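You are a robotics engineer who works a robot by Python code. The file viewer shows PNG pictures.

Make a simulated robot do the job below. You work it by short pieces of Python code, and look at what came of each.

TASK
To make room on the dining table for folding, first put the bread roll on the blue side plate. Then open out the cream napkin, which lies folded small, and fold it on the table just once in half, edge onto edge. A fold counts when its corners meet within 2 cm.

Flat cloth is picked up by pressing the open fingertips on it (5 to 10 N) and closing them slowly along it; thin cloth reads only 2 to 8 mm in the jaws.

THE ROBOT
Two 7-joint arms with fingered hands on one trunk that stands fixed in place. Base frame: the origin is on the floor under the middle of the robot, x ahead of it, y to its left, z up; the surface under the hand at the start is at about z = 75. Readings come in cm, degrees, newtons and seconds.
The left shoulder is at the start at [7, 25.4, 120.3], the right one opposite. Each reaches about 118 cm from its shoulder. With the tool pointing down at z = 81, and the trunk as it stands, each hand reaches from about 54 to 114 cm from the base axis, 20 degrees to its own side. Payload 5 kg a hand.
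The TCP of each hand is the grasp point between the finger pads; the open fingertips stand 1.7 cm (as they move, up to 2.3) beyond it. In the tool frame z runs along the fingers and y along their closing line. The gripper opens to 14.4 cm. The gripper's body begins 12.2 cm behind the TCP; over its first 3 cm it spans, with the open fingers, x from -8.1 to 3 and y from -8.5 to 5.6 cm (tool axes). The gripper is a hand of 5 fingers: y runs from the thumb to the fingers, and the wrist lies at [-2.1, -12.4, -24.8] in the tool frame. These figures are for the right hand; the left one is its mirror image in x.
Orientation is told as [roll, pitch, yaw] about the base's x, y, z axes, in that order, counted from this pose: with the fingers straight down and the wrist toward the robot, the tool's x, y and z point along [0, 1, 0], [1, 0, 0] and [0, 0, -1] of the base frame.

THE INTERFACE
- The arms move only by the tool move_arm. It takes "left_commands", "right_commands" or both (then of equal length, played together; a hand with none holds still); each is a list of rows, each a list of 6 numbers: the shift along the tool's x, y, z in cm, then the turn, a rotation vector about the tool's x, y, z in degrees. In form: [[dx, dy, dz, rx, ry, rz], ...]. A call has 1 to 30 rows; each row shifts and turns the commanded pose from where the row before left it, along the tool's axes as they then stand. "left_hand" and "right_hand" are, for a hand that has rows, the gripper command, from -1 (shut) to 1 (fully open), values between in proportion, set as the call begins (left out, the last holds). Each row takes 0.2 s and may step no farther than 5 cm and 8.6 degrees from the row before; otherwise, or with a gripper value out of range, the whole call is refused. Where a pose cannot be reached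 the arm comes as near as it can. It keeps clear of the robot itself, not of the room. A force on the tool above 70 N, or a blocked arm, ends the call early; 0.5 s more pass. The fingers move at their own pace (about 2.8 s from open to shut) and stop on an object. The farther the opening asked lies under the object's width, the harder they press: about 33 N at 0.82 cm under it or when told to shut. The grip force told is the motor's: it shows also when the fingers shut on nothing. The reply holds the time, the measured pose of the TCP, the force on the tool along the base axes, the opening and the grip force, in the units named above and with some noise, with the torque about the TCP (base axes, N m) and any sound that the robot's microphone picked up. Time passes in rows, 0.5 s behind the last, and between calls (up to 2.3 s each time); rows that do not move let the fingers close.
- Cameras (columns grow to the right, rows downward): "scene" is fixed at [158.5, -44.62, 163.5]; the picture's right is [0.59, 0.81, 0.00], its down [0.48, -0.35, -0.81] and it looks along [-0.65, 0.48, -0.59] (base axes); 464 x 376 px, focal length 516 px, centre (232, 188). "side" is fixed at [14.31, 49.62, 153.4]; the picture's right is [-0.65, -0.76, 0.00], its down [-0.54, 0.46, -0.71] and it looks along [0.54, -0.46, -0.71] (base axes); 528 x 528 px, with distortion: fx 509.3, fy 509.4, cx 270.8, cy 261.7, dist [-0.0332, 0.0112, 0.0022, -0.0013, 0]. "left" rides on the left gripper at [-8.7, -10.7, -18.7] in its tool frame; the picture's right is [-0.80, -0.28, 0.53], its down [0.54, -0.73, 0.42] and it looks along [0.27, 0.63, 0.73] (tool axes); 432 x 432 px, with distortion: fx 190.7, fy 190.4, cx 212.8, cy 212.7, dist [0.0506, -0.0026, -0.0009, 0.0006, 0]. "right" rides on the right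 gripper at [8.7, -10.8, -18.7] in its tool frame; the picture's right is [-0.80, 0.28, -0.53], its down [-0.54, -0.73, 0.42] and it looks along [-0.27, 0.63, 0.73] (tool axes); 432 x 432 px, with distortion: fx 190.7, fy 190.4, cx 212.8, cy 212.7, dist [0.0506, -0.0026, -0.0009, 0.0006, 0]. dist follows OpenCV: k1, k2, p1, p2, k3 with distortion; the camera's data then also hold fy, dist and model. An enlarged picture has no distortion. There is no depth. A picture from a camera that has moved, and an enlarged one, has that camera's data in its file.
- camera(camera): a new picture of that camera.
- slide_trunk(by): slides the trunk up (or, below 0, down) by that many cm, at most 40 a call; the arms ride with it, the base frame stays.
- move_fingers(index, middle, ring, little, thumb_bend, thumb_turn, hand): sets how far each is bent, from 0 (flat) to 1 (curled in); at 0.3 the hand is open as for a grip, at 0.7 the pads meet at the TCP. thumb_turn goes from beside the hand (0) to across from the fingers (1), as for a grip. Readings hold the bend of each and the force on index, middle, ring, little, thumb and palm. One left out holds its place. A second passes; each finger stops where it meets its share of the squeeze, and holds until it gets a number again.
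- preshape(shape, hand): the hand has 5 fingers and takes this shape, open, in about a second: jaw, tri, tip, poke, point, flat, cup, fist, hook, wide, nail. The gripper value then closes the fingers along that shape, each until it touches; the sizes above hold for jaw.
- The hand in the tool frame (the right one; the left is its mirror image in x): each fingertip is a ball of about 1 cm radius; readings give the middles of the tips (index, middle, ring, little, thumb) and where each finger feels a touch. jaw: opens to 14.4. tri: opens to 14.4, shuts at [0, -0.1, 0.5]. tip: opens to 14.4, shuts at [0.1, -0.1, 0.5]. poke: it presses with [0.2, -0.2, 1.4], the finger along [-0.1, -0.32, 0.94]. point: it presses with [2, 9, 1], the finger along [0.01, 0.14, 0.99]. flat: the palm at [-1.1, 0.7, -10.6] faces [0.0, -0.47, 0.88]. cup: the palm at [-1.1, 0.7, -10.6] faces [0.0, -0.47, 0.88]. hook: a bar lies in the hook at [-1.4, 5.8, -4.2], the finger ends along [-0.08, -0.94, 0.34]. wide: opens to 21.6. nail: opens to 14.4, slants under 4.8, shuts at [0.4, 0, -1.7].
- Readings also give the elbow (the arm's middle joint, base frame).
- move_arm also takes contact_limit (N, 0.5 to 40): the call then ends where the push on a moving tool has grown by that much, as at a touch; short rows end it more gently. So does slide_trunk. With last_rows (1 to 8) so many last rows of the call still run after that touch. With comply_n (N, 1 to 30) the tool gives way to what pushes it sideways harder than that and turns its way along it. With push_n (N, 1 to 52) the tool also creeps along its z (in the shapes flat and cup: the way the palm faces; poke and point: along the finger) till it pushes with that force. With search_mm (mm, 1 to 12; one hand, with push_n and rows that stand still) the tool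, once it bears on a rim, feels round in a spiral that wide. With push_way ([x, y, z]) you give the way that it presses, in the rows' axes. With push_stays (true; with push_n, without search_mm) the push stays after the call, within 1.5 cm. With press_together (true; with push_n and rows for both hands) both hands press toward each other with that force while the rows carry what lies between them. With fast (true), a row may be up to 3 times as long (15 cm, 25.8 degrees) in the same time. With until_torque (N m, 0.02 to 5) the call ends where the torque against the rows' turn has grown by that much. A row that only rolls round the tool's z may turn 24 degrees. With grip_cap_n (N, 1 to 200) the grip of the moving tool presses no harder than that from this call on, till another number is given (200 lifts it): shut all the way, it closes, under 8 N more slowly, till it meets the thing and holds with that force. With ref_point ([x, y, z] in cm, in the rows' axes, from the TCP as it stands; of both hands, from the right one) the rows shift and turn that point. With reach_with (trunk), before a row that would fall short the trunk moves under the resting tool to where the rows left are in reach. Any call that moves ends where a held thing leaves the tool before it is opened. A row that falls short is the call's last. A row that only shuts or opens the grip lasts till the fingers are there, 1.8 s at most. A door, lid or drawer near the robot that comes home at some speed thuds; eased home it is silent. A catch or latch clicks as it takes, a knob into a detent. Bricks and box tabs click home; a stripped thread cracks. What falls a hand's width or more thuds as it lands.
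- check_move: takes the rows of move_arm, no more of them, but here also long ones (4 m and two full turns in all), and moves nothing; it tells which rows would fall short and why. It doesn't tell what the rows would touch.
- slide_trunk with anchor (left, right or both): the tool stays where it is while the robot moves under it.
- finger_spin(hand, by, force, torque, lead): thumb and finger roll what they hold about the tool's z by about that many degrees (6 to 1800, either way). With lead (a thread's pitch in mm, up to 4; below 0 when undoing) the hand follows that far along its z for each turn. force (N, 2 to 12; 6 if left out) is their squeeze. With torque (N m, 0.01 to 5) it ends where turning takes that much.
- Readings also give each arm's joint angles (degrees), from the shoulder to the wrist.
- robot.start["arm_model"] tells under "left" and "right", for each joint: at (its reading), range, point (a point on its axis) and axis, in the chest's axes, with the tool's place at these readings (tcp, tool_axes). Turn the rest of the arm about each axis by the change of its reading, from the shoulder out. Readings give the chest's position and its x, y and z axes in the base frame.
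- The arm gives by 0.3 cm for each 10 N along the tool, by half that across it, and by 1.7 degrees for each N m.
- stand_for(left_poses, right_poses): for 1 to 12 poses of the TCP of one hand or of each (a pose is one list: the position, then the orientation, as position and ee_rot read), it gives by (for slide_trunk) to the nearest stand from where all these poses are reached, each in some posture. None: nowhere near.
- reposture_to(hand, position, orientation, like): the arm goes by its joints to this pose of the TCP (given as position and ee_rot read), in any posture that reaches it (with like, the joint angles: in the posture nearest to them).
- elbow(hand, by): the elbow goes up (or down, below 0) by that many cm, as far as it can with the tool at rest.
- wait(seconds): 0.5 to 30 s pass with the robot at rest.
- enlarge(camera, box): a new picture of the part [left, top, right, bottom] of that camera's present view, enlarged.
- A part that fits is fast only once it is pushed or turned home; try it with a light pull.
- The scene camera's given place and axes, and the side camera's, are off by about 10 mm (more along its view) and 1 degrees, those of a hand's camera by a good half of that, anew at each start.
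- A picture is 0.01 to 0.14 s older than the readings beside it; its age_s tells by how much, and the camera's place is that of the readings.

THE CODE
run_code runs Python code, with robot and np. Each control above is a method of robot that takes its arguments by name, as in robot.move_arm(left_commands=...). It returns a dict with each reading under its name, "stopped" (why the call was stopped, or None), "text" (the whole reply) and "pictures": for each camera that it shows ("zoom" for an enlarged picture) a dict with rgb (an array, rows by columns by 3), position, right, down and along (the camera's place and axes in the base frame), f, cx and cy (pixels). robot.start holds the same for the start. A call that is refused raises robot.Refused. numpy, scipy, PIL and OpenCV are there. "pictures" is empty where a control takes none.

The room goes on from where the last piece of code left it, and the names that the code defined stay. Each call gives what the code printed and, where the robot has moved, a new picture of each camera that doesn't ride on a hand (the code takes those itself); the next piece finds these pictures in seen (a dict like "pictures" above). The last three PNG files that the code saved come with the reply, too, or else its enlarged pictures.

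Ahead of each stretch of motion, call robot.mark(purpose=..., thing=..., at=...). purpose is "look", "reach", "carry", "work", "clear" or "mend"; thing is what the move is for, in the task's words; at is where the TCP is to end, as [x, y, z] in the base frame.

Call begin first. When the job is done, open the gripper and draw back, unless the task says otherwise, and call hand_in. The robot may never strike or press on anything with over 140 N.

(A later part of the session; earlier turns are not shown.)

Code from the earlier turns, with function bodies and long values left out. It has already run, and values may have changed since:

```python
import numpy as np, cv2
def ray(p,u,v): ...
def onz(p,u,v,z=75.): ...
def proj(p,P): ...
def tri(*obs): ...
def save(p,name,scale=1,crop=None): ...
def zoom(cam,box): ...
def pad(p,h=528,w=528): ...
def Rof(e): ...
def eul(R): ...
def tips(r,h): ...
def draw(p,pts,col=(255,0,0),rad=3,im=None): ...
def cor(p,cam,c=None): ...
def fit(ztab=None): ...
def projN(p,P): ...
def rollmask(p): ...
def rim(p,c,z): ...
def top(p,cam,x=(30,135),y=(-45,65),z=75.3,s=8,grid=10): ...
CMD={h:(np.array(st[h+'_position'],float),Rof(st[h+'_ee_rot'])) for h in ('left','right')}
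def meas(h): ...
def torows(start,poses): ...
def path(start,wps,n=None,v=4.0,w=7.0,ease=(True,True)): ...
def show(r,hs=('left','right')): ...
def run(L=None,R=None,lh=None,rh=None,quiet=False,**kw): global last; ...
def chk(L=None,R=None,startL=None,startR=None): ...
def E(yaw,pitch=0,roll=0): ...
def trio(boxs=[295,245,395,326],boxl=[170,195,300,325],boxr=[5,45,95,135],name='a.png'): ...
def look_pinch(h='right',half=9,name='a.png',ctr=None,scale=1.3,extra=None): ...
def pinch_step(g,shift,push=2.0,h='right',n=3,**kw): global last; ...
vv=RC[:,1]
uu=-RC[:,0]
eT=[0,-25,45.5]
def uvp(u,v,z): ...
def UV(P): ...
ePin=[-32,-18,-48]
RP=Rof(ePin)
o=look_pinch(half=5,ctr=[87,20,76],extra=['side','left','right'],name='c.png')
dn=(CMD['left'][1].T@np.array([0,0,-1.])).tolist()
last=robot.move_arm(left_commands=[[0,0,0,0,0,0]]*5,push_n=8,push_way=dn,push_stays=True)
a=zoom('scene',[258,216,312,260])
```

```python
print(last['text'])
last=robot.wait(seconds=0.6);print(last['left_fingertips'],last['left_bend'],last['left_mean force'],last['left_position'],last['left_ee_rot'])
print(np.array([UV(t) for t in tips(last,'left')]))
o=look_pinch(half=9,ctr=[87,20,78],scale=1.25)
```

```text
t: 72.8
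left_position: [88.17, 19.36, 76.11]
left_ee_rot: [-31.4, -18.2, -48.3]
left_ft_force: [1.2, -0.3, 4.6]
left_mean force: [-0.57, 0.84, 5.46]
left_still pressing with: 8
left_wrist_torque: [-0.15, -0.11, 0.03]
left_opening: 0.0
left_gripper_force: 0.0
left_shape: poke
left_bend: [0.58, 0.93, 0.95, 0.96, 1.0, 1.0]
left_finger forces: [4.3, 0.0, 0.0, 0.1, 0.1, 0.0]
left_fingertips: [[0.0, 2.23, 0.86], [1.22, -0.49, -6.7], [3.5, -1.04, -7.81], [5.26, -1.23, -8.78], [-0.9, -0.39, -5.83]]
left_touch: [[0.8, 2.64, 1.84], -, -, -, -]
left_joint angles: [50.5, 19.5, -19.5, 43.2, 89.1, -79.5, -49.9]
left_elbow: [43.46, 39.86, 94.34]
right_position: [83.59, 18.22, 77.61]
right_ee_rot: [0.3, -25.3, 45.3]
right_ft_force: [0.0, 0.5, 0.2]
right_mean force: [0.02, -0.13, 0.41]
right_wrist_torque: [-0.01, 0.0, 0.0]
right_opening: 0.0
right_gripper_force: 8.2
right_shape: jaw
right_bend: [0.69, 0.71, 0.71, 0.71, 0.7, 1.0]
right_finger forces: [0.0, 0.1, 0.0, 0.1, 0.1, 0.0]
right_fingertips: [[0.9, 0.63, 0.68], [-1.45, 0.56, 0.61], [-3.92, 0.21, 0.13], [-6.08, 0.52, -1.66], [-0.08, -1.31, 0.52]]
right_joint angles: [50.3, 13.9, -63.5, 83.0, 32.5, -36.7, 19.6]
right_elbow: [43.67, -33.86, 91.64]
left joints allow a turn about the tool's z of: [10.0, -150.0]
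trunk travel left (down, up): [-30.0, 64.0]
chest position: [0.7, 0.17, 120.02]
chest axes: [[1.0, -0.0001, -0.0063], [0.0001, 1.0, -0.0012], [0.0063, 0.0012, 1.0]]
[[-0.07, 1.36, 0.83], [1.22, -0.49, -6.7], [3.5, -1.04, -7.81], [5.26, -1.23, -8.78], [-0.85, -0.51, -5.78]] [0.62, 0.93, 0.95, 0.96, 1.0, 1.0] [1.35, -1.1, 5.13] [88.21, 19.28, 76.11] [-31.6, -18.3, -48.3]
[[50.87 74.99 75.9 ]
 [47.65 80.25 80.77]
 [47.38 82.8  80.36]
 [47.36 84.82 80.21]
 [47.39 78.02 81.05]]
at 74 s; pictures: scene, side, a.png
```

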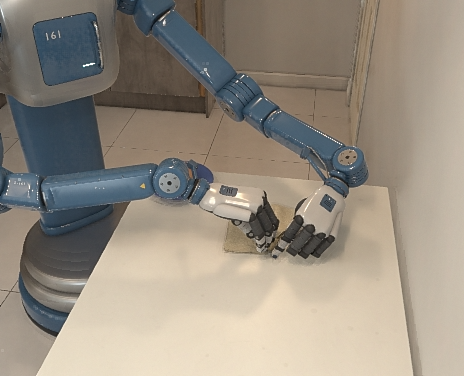

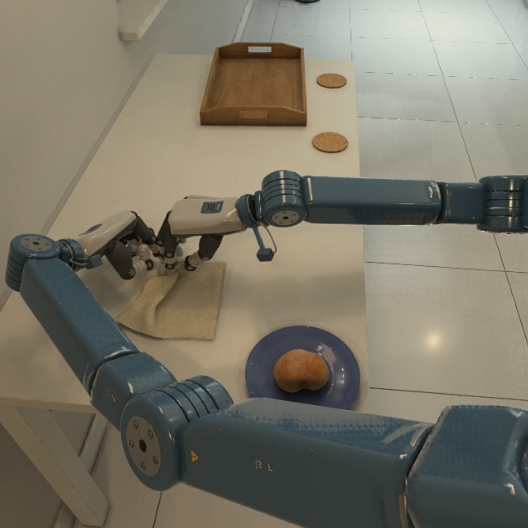

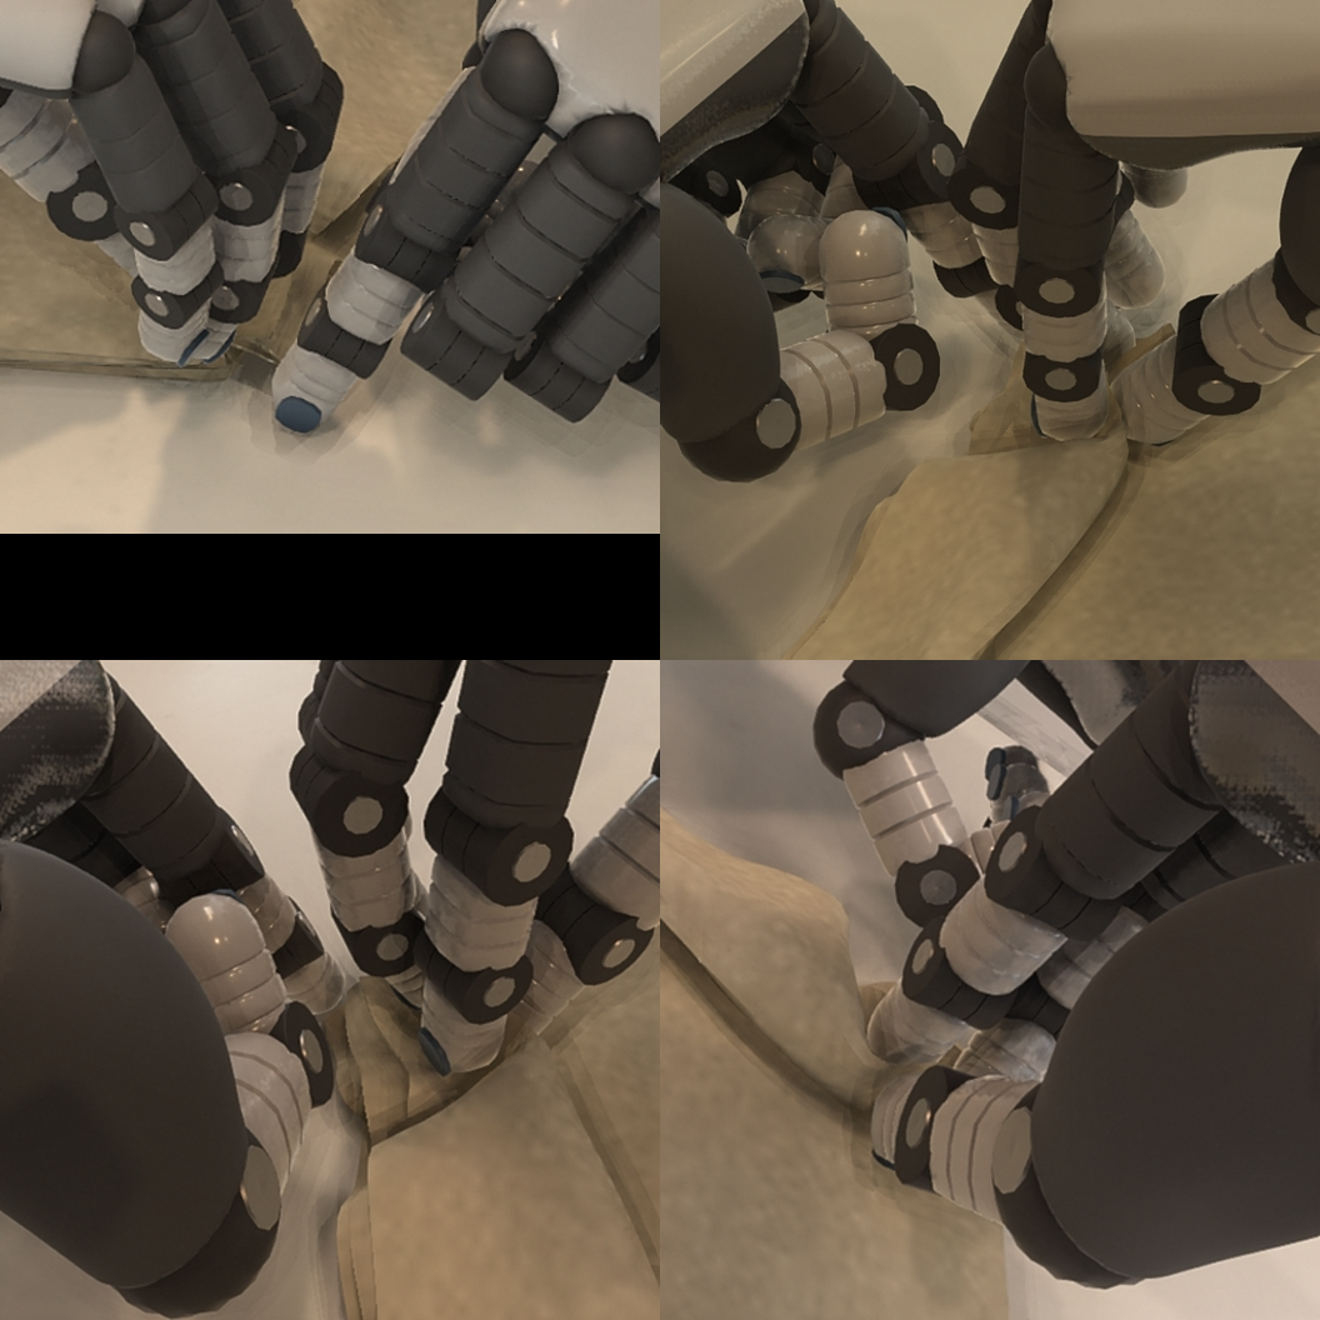

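```python
CMD['left']=meas('left')
robot.mark(purpose='mend',thing='cream napkin',at=list(map(float,CMD['left'][0]-1.3*uu)))
c0=CMD['left'][0].copy()
run(L=path(CMD['left'],[(c0+0.5*vv+[0,0,1.0],ePin),(c0+0.5*vv-1.2*uu+[0,0,2.0],ePin)],n=4)+[(c0+0.5*vv-1.2*uu+[0,0,2.0],RP)]*3)
print(last['left_fingertips'],last['left_bend']);T=tips(last,'left');print(UV(T[0]))
a=zoom('scene',[258,216,312,260]);save(draw(cor(a,'scene'),[T[0]]),'b.png',2.5)
lz=zoom('left',[175,215,265,305]);save(draw(cor(lz,'left'),[T[0]]),'a.png',2.5)
```

```text
t 75.1 stopped None
  left [87.62, 20.64, 77.75] [-31.9, -17.3, -48.0] F [0.5, -0.1, -0.2] open 0.0 grip 0.0 ff [0.0, 0.0, 0.0, 0.0, 0.1, 0.1]
  > left joints allow a turn about the tool's z of: [10.0, -160.0]
[[-0.33, 0.08, 0.51], [1.22, -0.49, -6.7], [3.5, -1.04, -7.81], [5.26, -1.23, -8.78], [-0.85, -0.51, -5.78]] [0.71, 0.93, 0.95, 0.96, 1.0, 1.0]
[48.15 75.58 77.53]
at 75 s; pictures: scene, side, b.png, a.png
```

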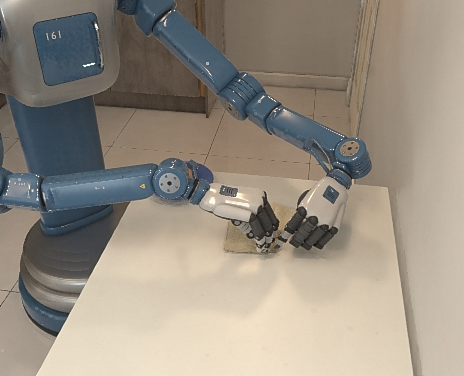

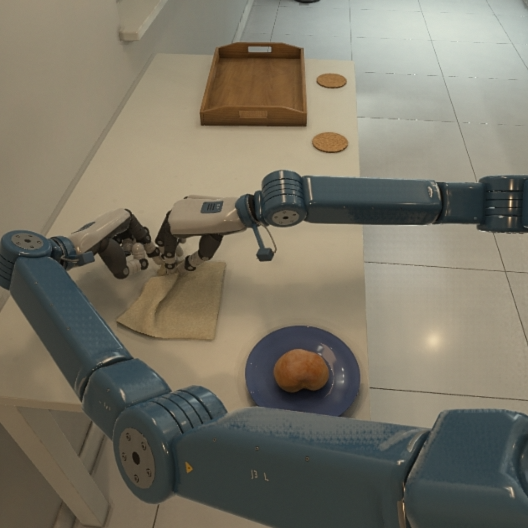

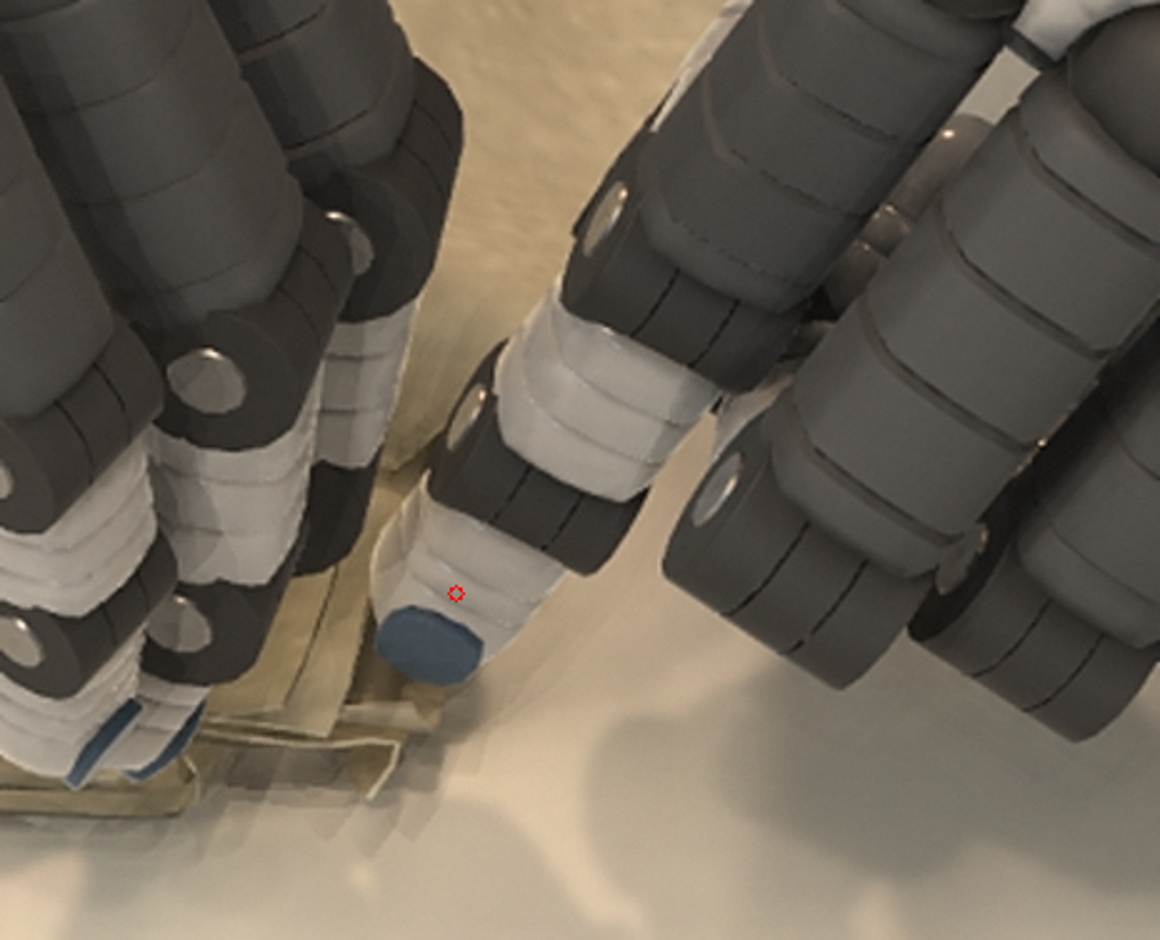

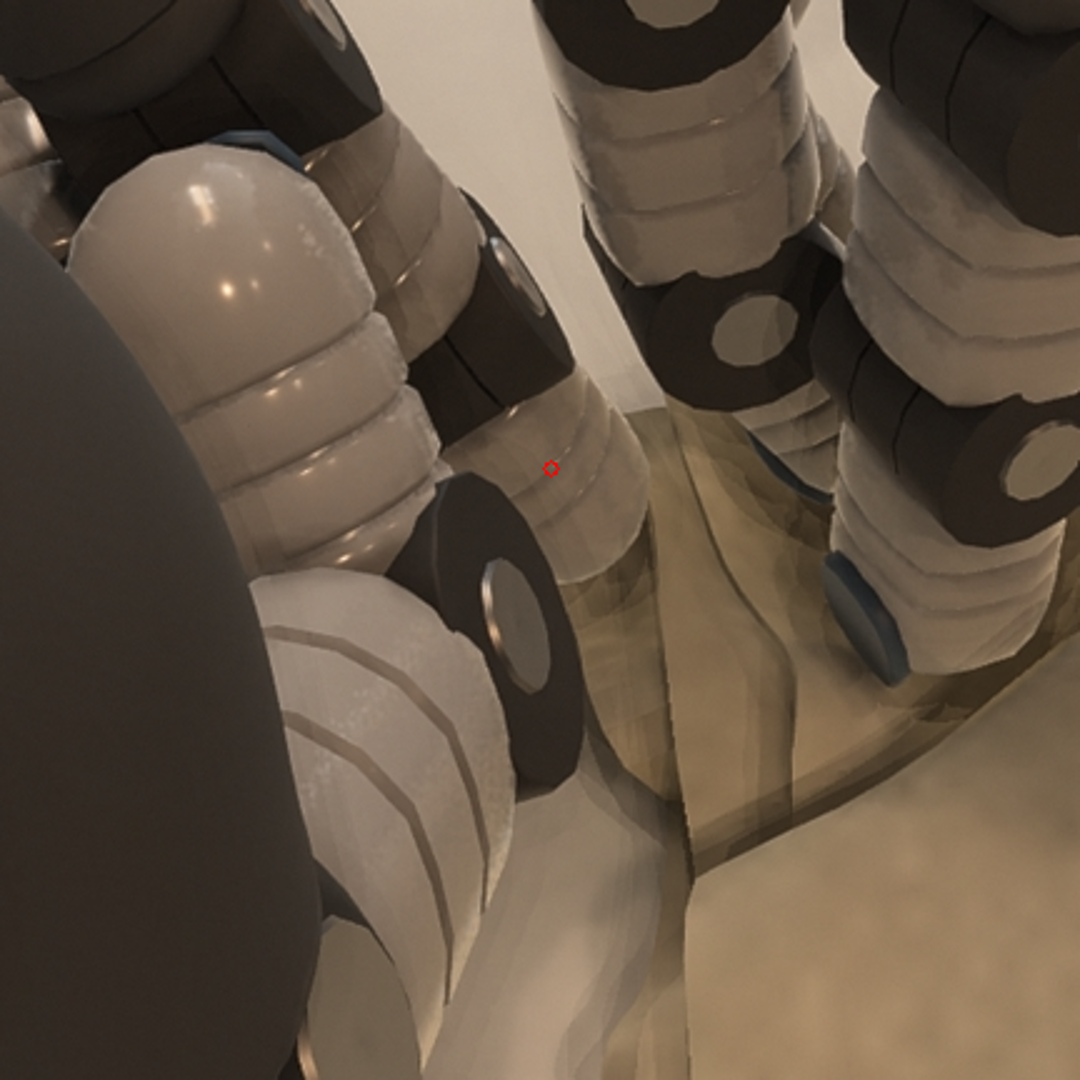

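```python
robot.mark(purpose='work',thing='cream napkin',at=list(map(float,CMD['left'][0]-0.8*vv-[0,0,1.4])))
c0=CMD['left'][0].copy()
ps=[(c0-dv*vv-du*uu-[0,0,dz],RP) for dv,du,dz in ((.3,.2,.15),(.55,.35,.4),(.7,.4,.7),(.76,.4,1.0),(.76,.4,1.25),(.76,.4,1.45),(.76,.4,1.65),(.76,.4,1.85),(.76,.4,2.05),(.76,.4,2.25))]
out=run(L=ps,contact_limit=6)
T=tips(last,'left');print(UV(T[0]),last['left_fingertips'][0],last['right_ft_force'])
a=zoom('scene',[258,216,312,260]);save(draw(cor(a,'scene'),[T[0]]),'b.png',2.5)
lz=zoom('left',[175,215,265,305]);save(draw(cor(lz,'left'),[T[0]]),'a.png',2.5)
```

```text
t 77.5 stopped stopped in row 9 (left hand): the force on the tool changed by as much as was asked; the commanded pose now lies on the row's line, as far along as the tool got
  left [86.73, 20.38, 76.34] [-31.9, -17.4, -48.0] F [-0.4, 0.8, 2.6] open 0.0 grip 0.0 ff [0.3, 0.1, 0.1, 0.0, 0.0, 0.0]
  > left joints allow a turn about the tool's z of: [20.0, -160.0]
  > stopped in row 9 (left hand): the force on the tool changed by as much as was asked; the commanded pose now lies on the row's line, as far along as the tool got
[47.7  74.77 76.12] [-0.33, 0.08, 0.51] [0.0, 0.3, 1.2]
at 77 s; pictures: scene, side, b.png, a.png
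```

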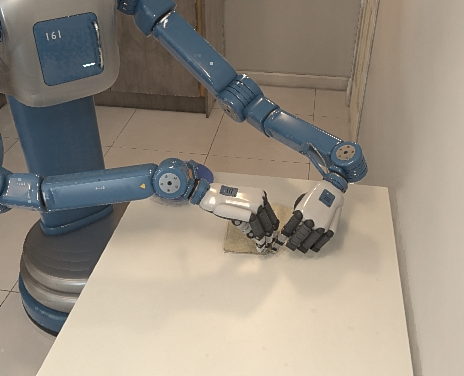

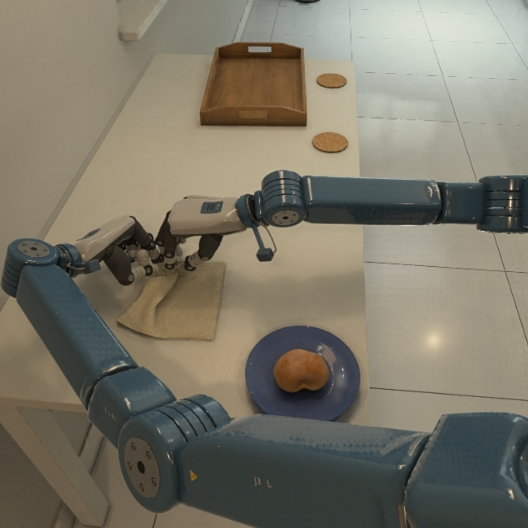

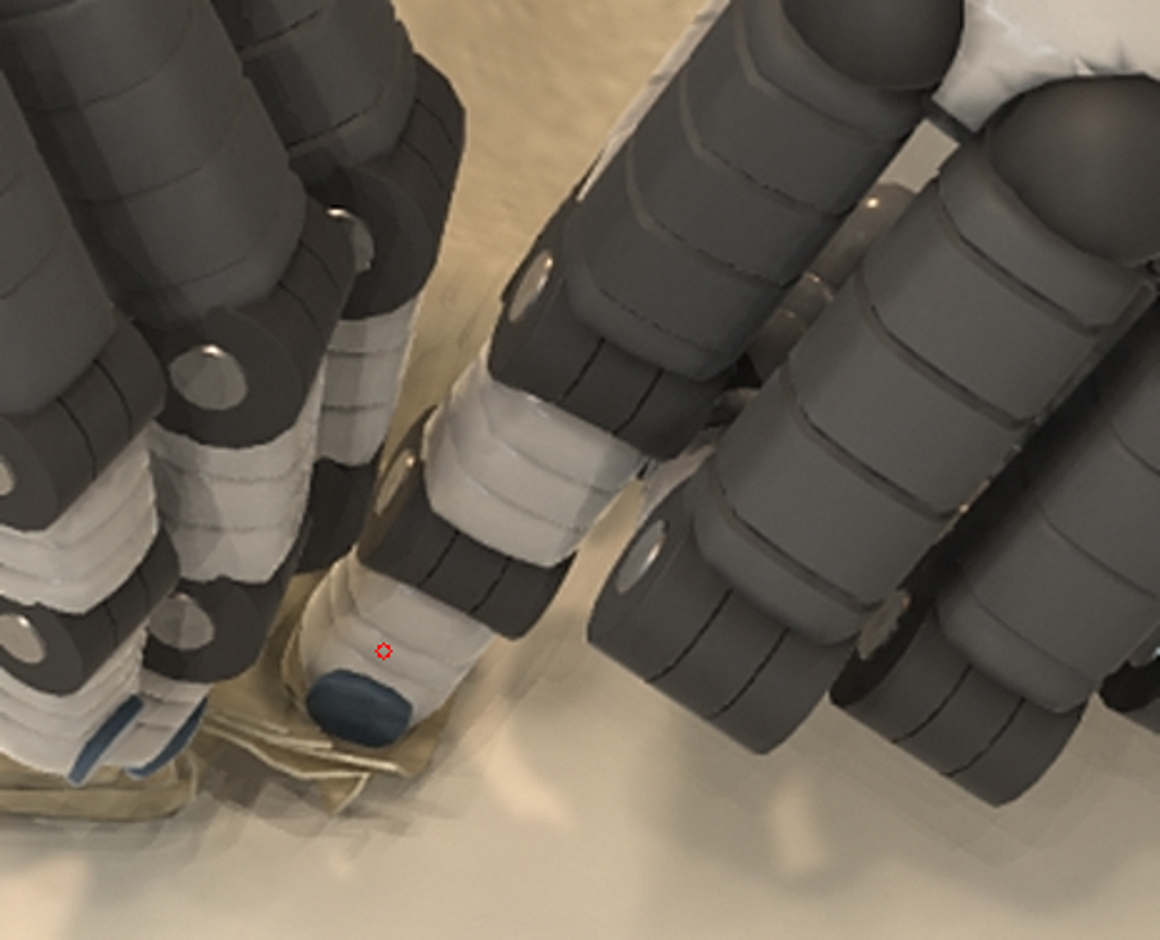

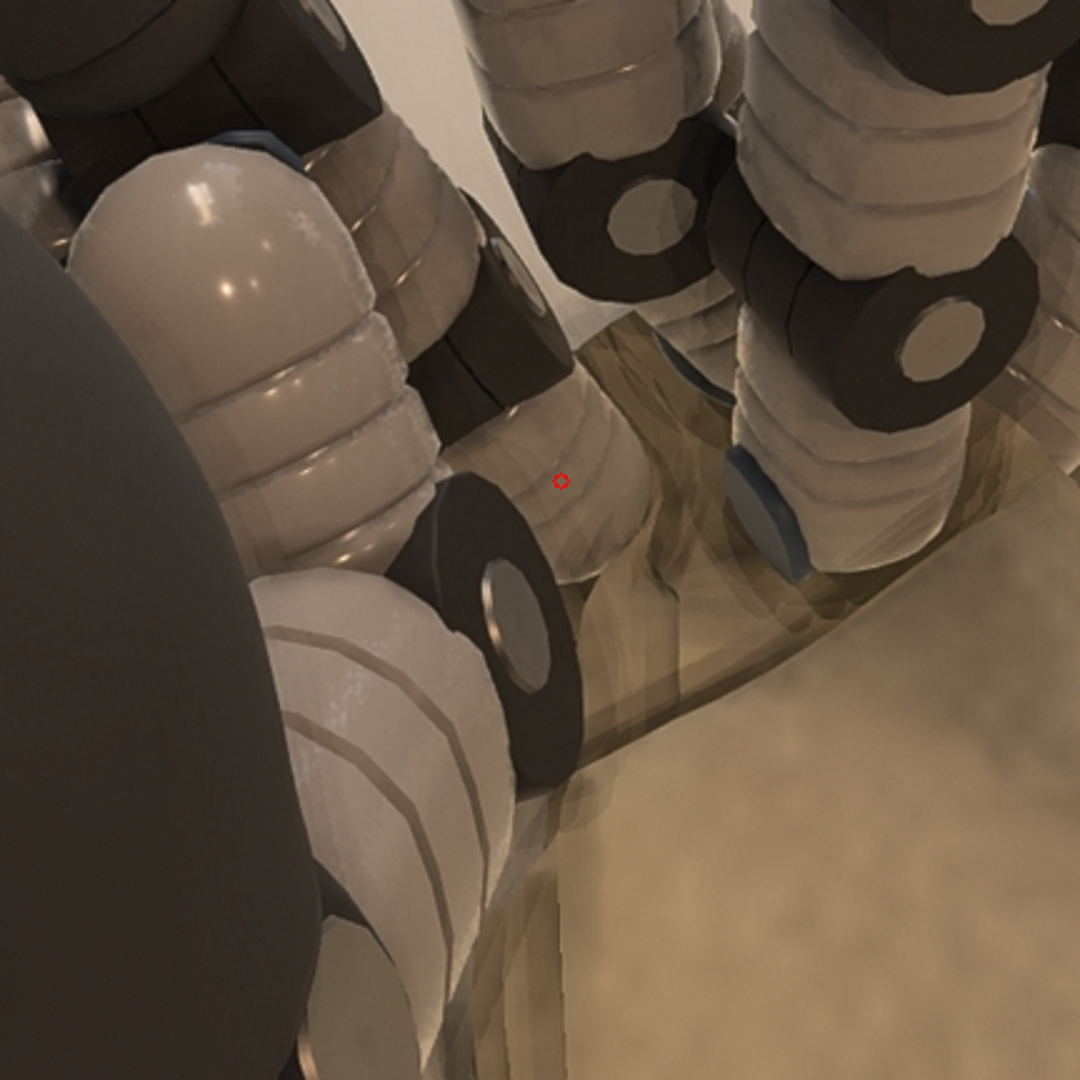

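```python
dn=(CMD['left'][1].T@np.array([0,0,-1.])).tolist()
last=robot.move_arm(left_commands=[[0,0,0,0,0,0]]*4,push_n=7,push_way=dn,push_stays=True);show(last,['left']);CMD['left']=meas('left')
T=tips(last,'left');print(UV(T[0]))
if abs(UV(T[0])[0]-47.7)<0.6:
    p0=CMD['right'][0].copy()
    robot.mark(purpose='work',thing='cream napkin',at=list(map(float,p0-2.2*vv+[0,0,1.6])))
    run(R=[CMD['right']]*2+path(CMD['right'],[(p0-2.2*vv+[0,0,1.6],eT)],n=8),grip_cap_n=2.0)
    show(last,['left'])
a=zoom('scene',[245,208,305,257]);save(a,'b.png',2.5)
lz=zoom('left',[190,190,310,310]);save(lz,'a.png',2.5)
```

```text
t 78.5 stopped None
  left [86.81, 20.25, 76.29] [-32.0, -17.6, -48.0] F [0.3, -0.3, 7.4] open 0.0 grip 0.0 ff [4.8, 0.0, 0.0, 0.1, 0.1, 0.1]
  > left joints allow a turn about the tool's z of: [20.0, -160.0]
[47.83 74.85 76.18]
t 80.9 stopped None
  right [82.2, 16.74, 79.1] [0.3, -25.3, 45.3] F [0.0, 0.2, 0.2] open 0.0 grip 1.7 ff [0.0, 0.0, 0.1, 0.0, 0.0, 0.0]
  > right joints allow a turn about the tool's z of: [80.0, -170.0]
t 80.9 stopped None
  left [86.95, 20.41, 76.24] [-32.0, -17.5, -48.0] F [-1.7, 0.7, 7.9] open 0.0 grip 0.0 ff [2.1, 0.0, 0.0, 0.0, 0.1, 0.1]
  > right joints allow a turn about the tool's z of: [80.0, -170.0]
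at 81 s; pictures: scene, side, b.png, a.png
```

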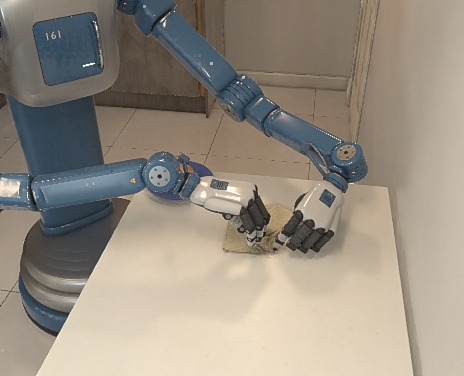

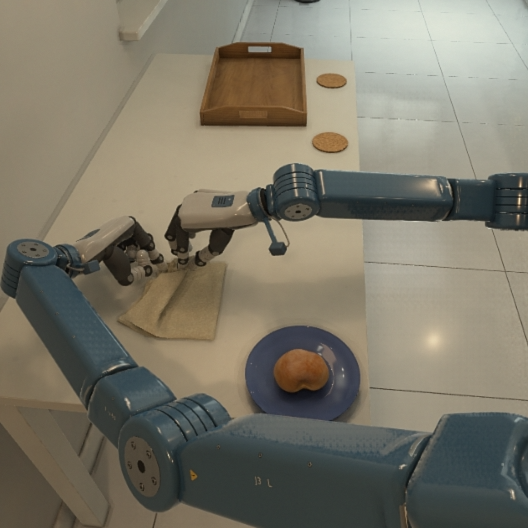

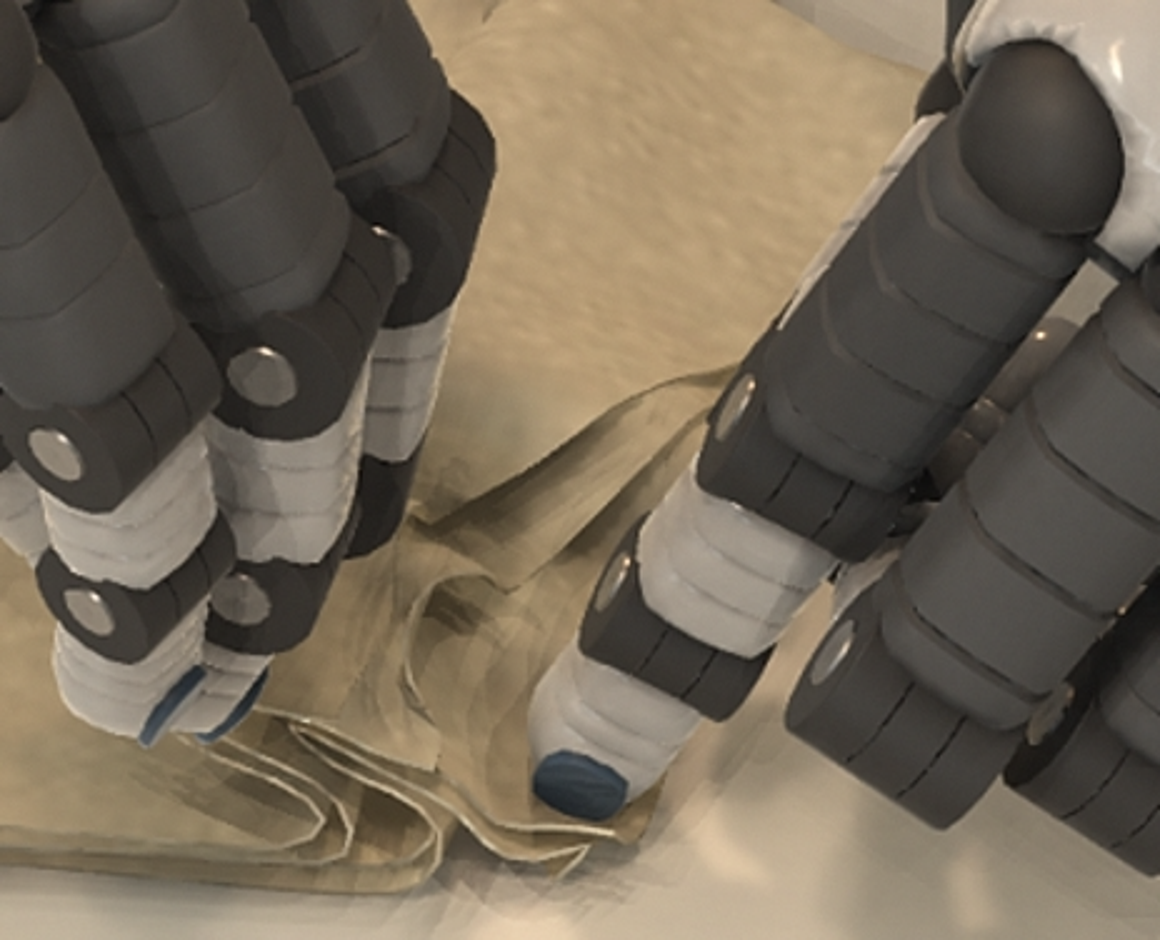

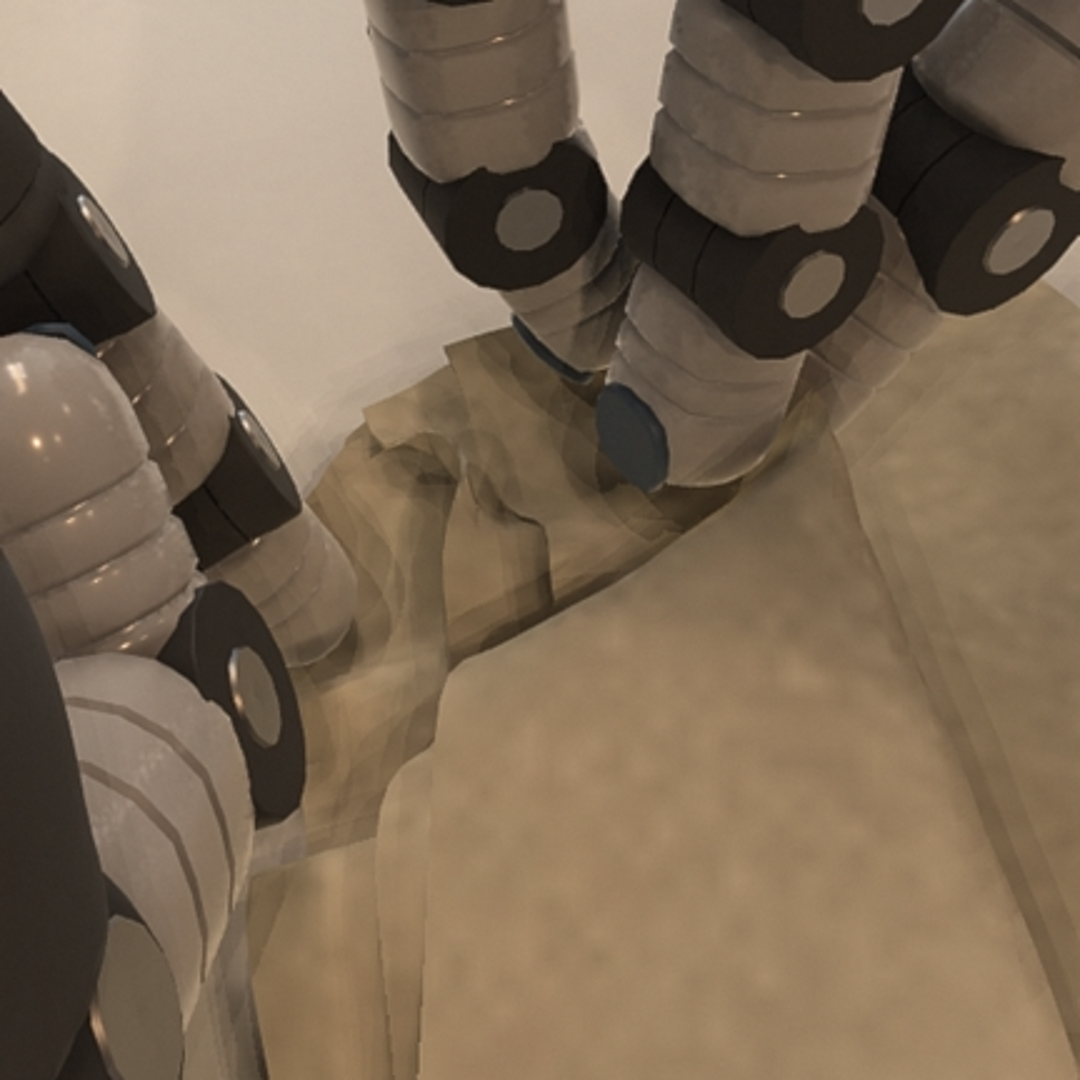

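```python
eT2=[0,-32,45.5]
pe=uvp(55.8,68.0,77.6)
robot.mark(purpose='work',thing='cream napkin',at=list(map(float,pe)))
chk(R=[(uvp(49,68.5,82),eT),(uvp(55.8,69,80.5),eT2),(pe,eT2)])
out=run(R=path(CMD['right'],[(uvp(48.5,68.5,81.8),[0,-27,45.5]),(uvp(54,69,81.3),eT2),(uvp(55.8,68.8,79.5),eT2),(pe,eT2)],v=1.8),grip_cap_n=4)
show(last,['left'])
a=zoom('scene',[215,195,315,276]);save(a,'b.png',2.5)
o=look_pinch(half=9,scale=1.25)
```

```text
every row is in reach
right fingertips at the last pose, as now bent (base frame): [[87.2, 10.4, 77.2], [89.0, 8.7, 77.3], [90.4, 6.8, 77.5], [91.4, 4.8, 79.2], [86.8, 8.6, 76.3]]
t 83.3 stopped None
  right [87.35, 9.35, 77.65] [0.5, -32.3, 45.3] F [1.0, -0.1, 0.5] open 0.0 grip 3.9 ff [0.0, 0.0, 0.0, 0.0, 0.0, 0.0]
  > right joints allow a turn about the tool's z of: [70.0, -10.0]
t 83.3 stopped None
  left [86.9, 20.35, 76.33] [-31.9, -17.5, -48.0] F [-1.5, 0.6, 8.0] open 0.0 grip 0.1 ff [4.7, 0.0, 0.0, 0.0, 0.1, 0.0]
  > right joints allow a turn about the tool's z of: [70.0, -10.0]
at 84 s; pictures: scene, side, b.png, a.png
```

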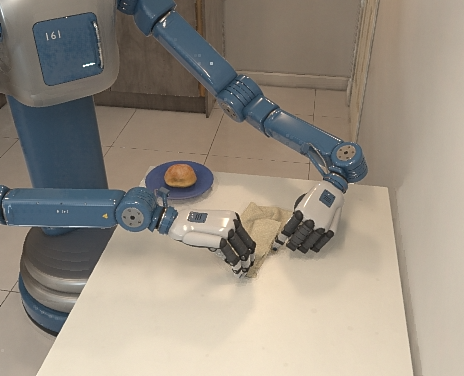

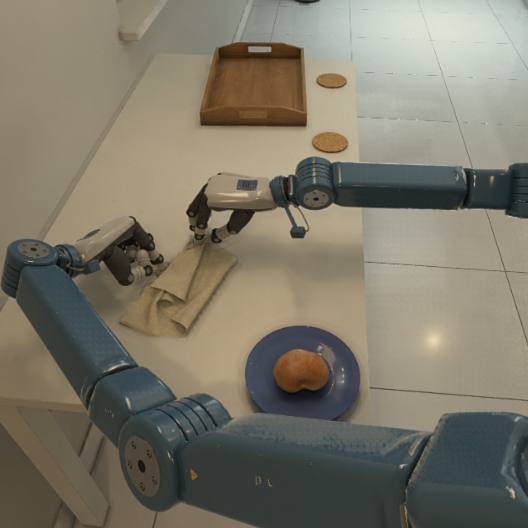

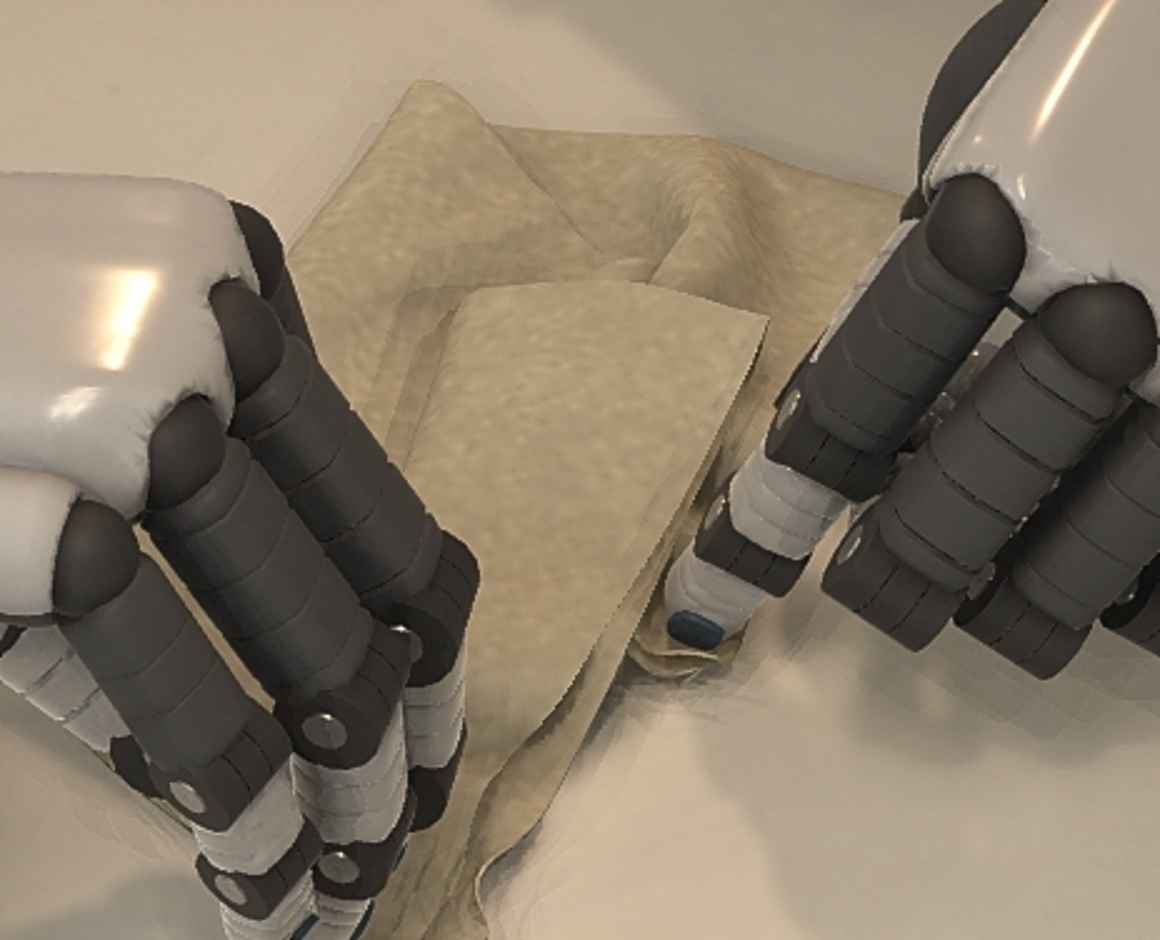

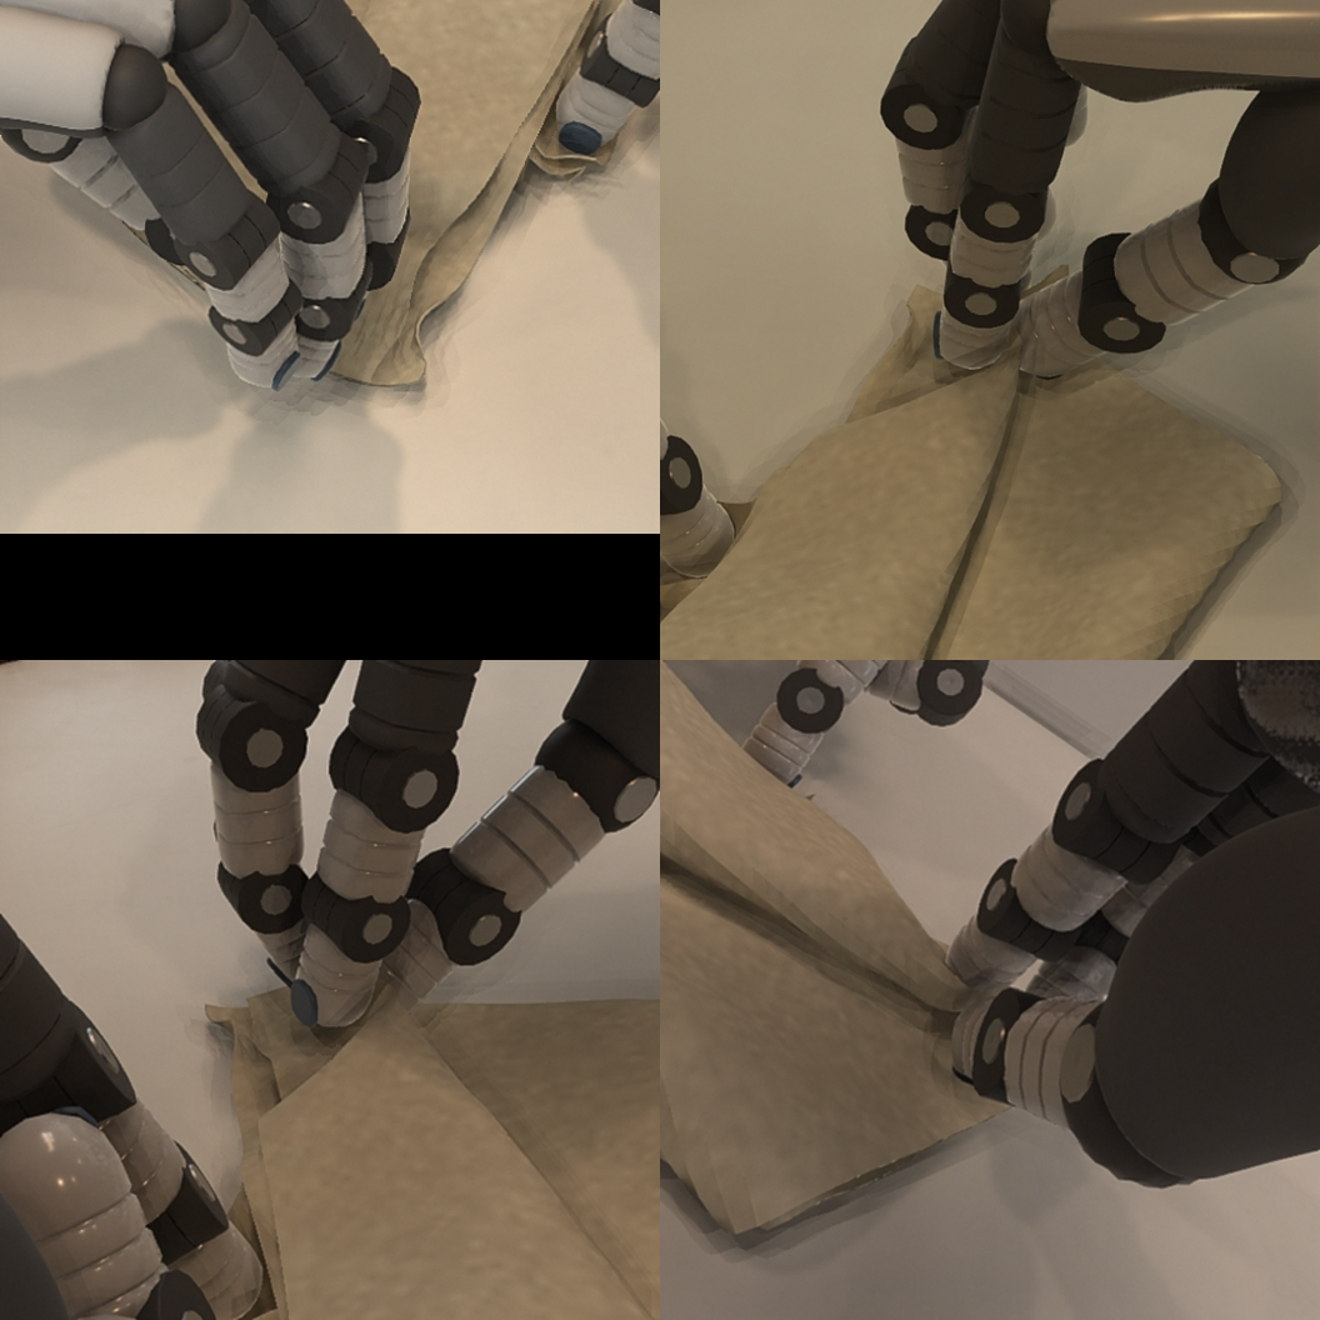

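```python
a=zoom('scene',[232,245,282,286]);save(a,'b.png',2.5)
q=cor(robot.camera(camera='left')['pictures']['left'],'left');c=projN(q,[uvp(55,70.5,76.3)])[0];print(c)
lz=zoom('left',[c[0]-36,c[1]-36,c[0]+36,c[1]+36]);save(lz,'a.png',2.5)
q=cor(seen['side'],'side');c=projN(q,[uvp(55,70.5,76.3)])[0];print(c)
dz=zoom('side',[c[0]-30,c[1]-30,c[0]+30,c[1]+30]);save(dz,'c.png',2)
print(np.array([UV(t) for t in tips(last,'right')]))
```

```text
[231.49 213.48]
[190.49 243.94]
[[54.89 68.73 77.42]
 [57.33 68.48 77.44]
 [59.67 68.14 77.62]
 [61.84 67.45 79.29]
 [55.89 67.08 76.52]]
at 84 s; pictures: b.png, a.png, c.png
```

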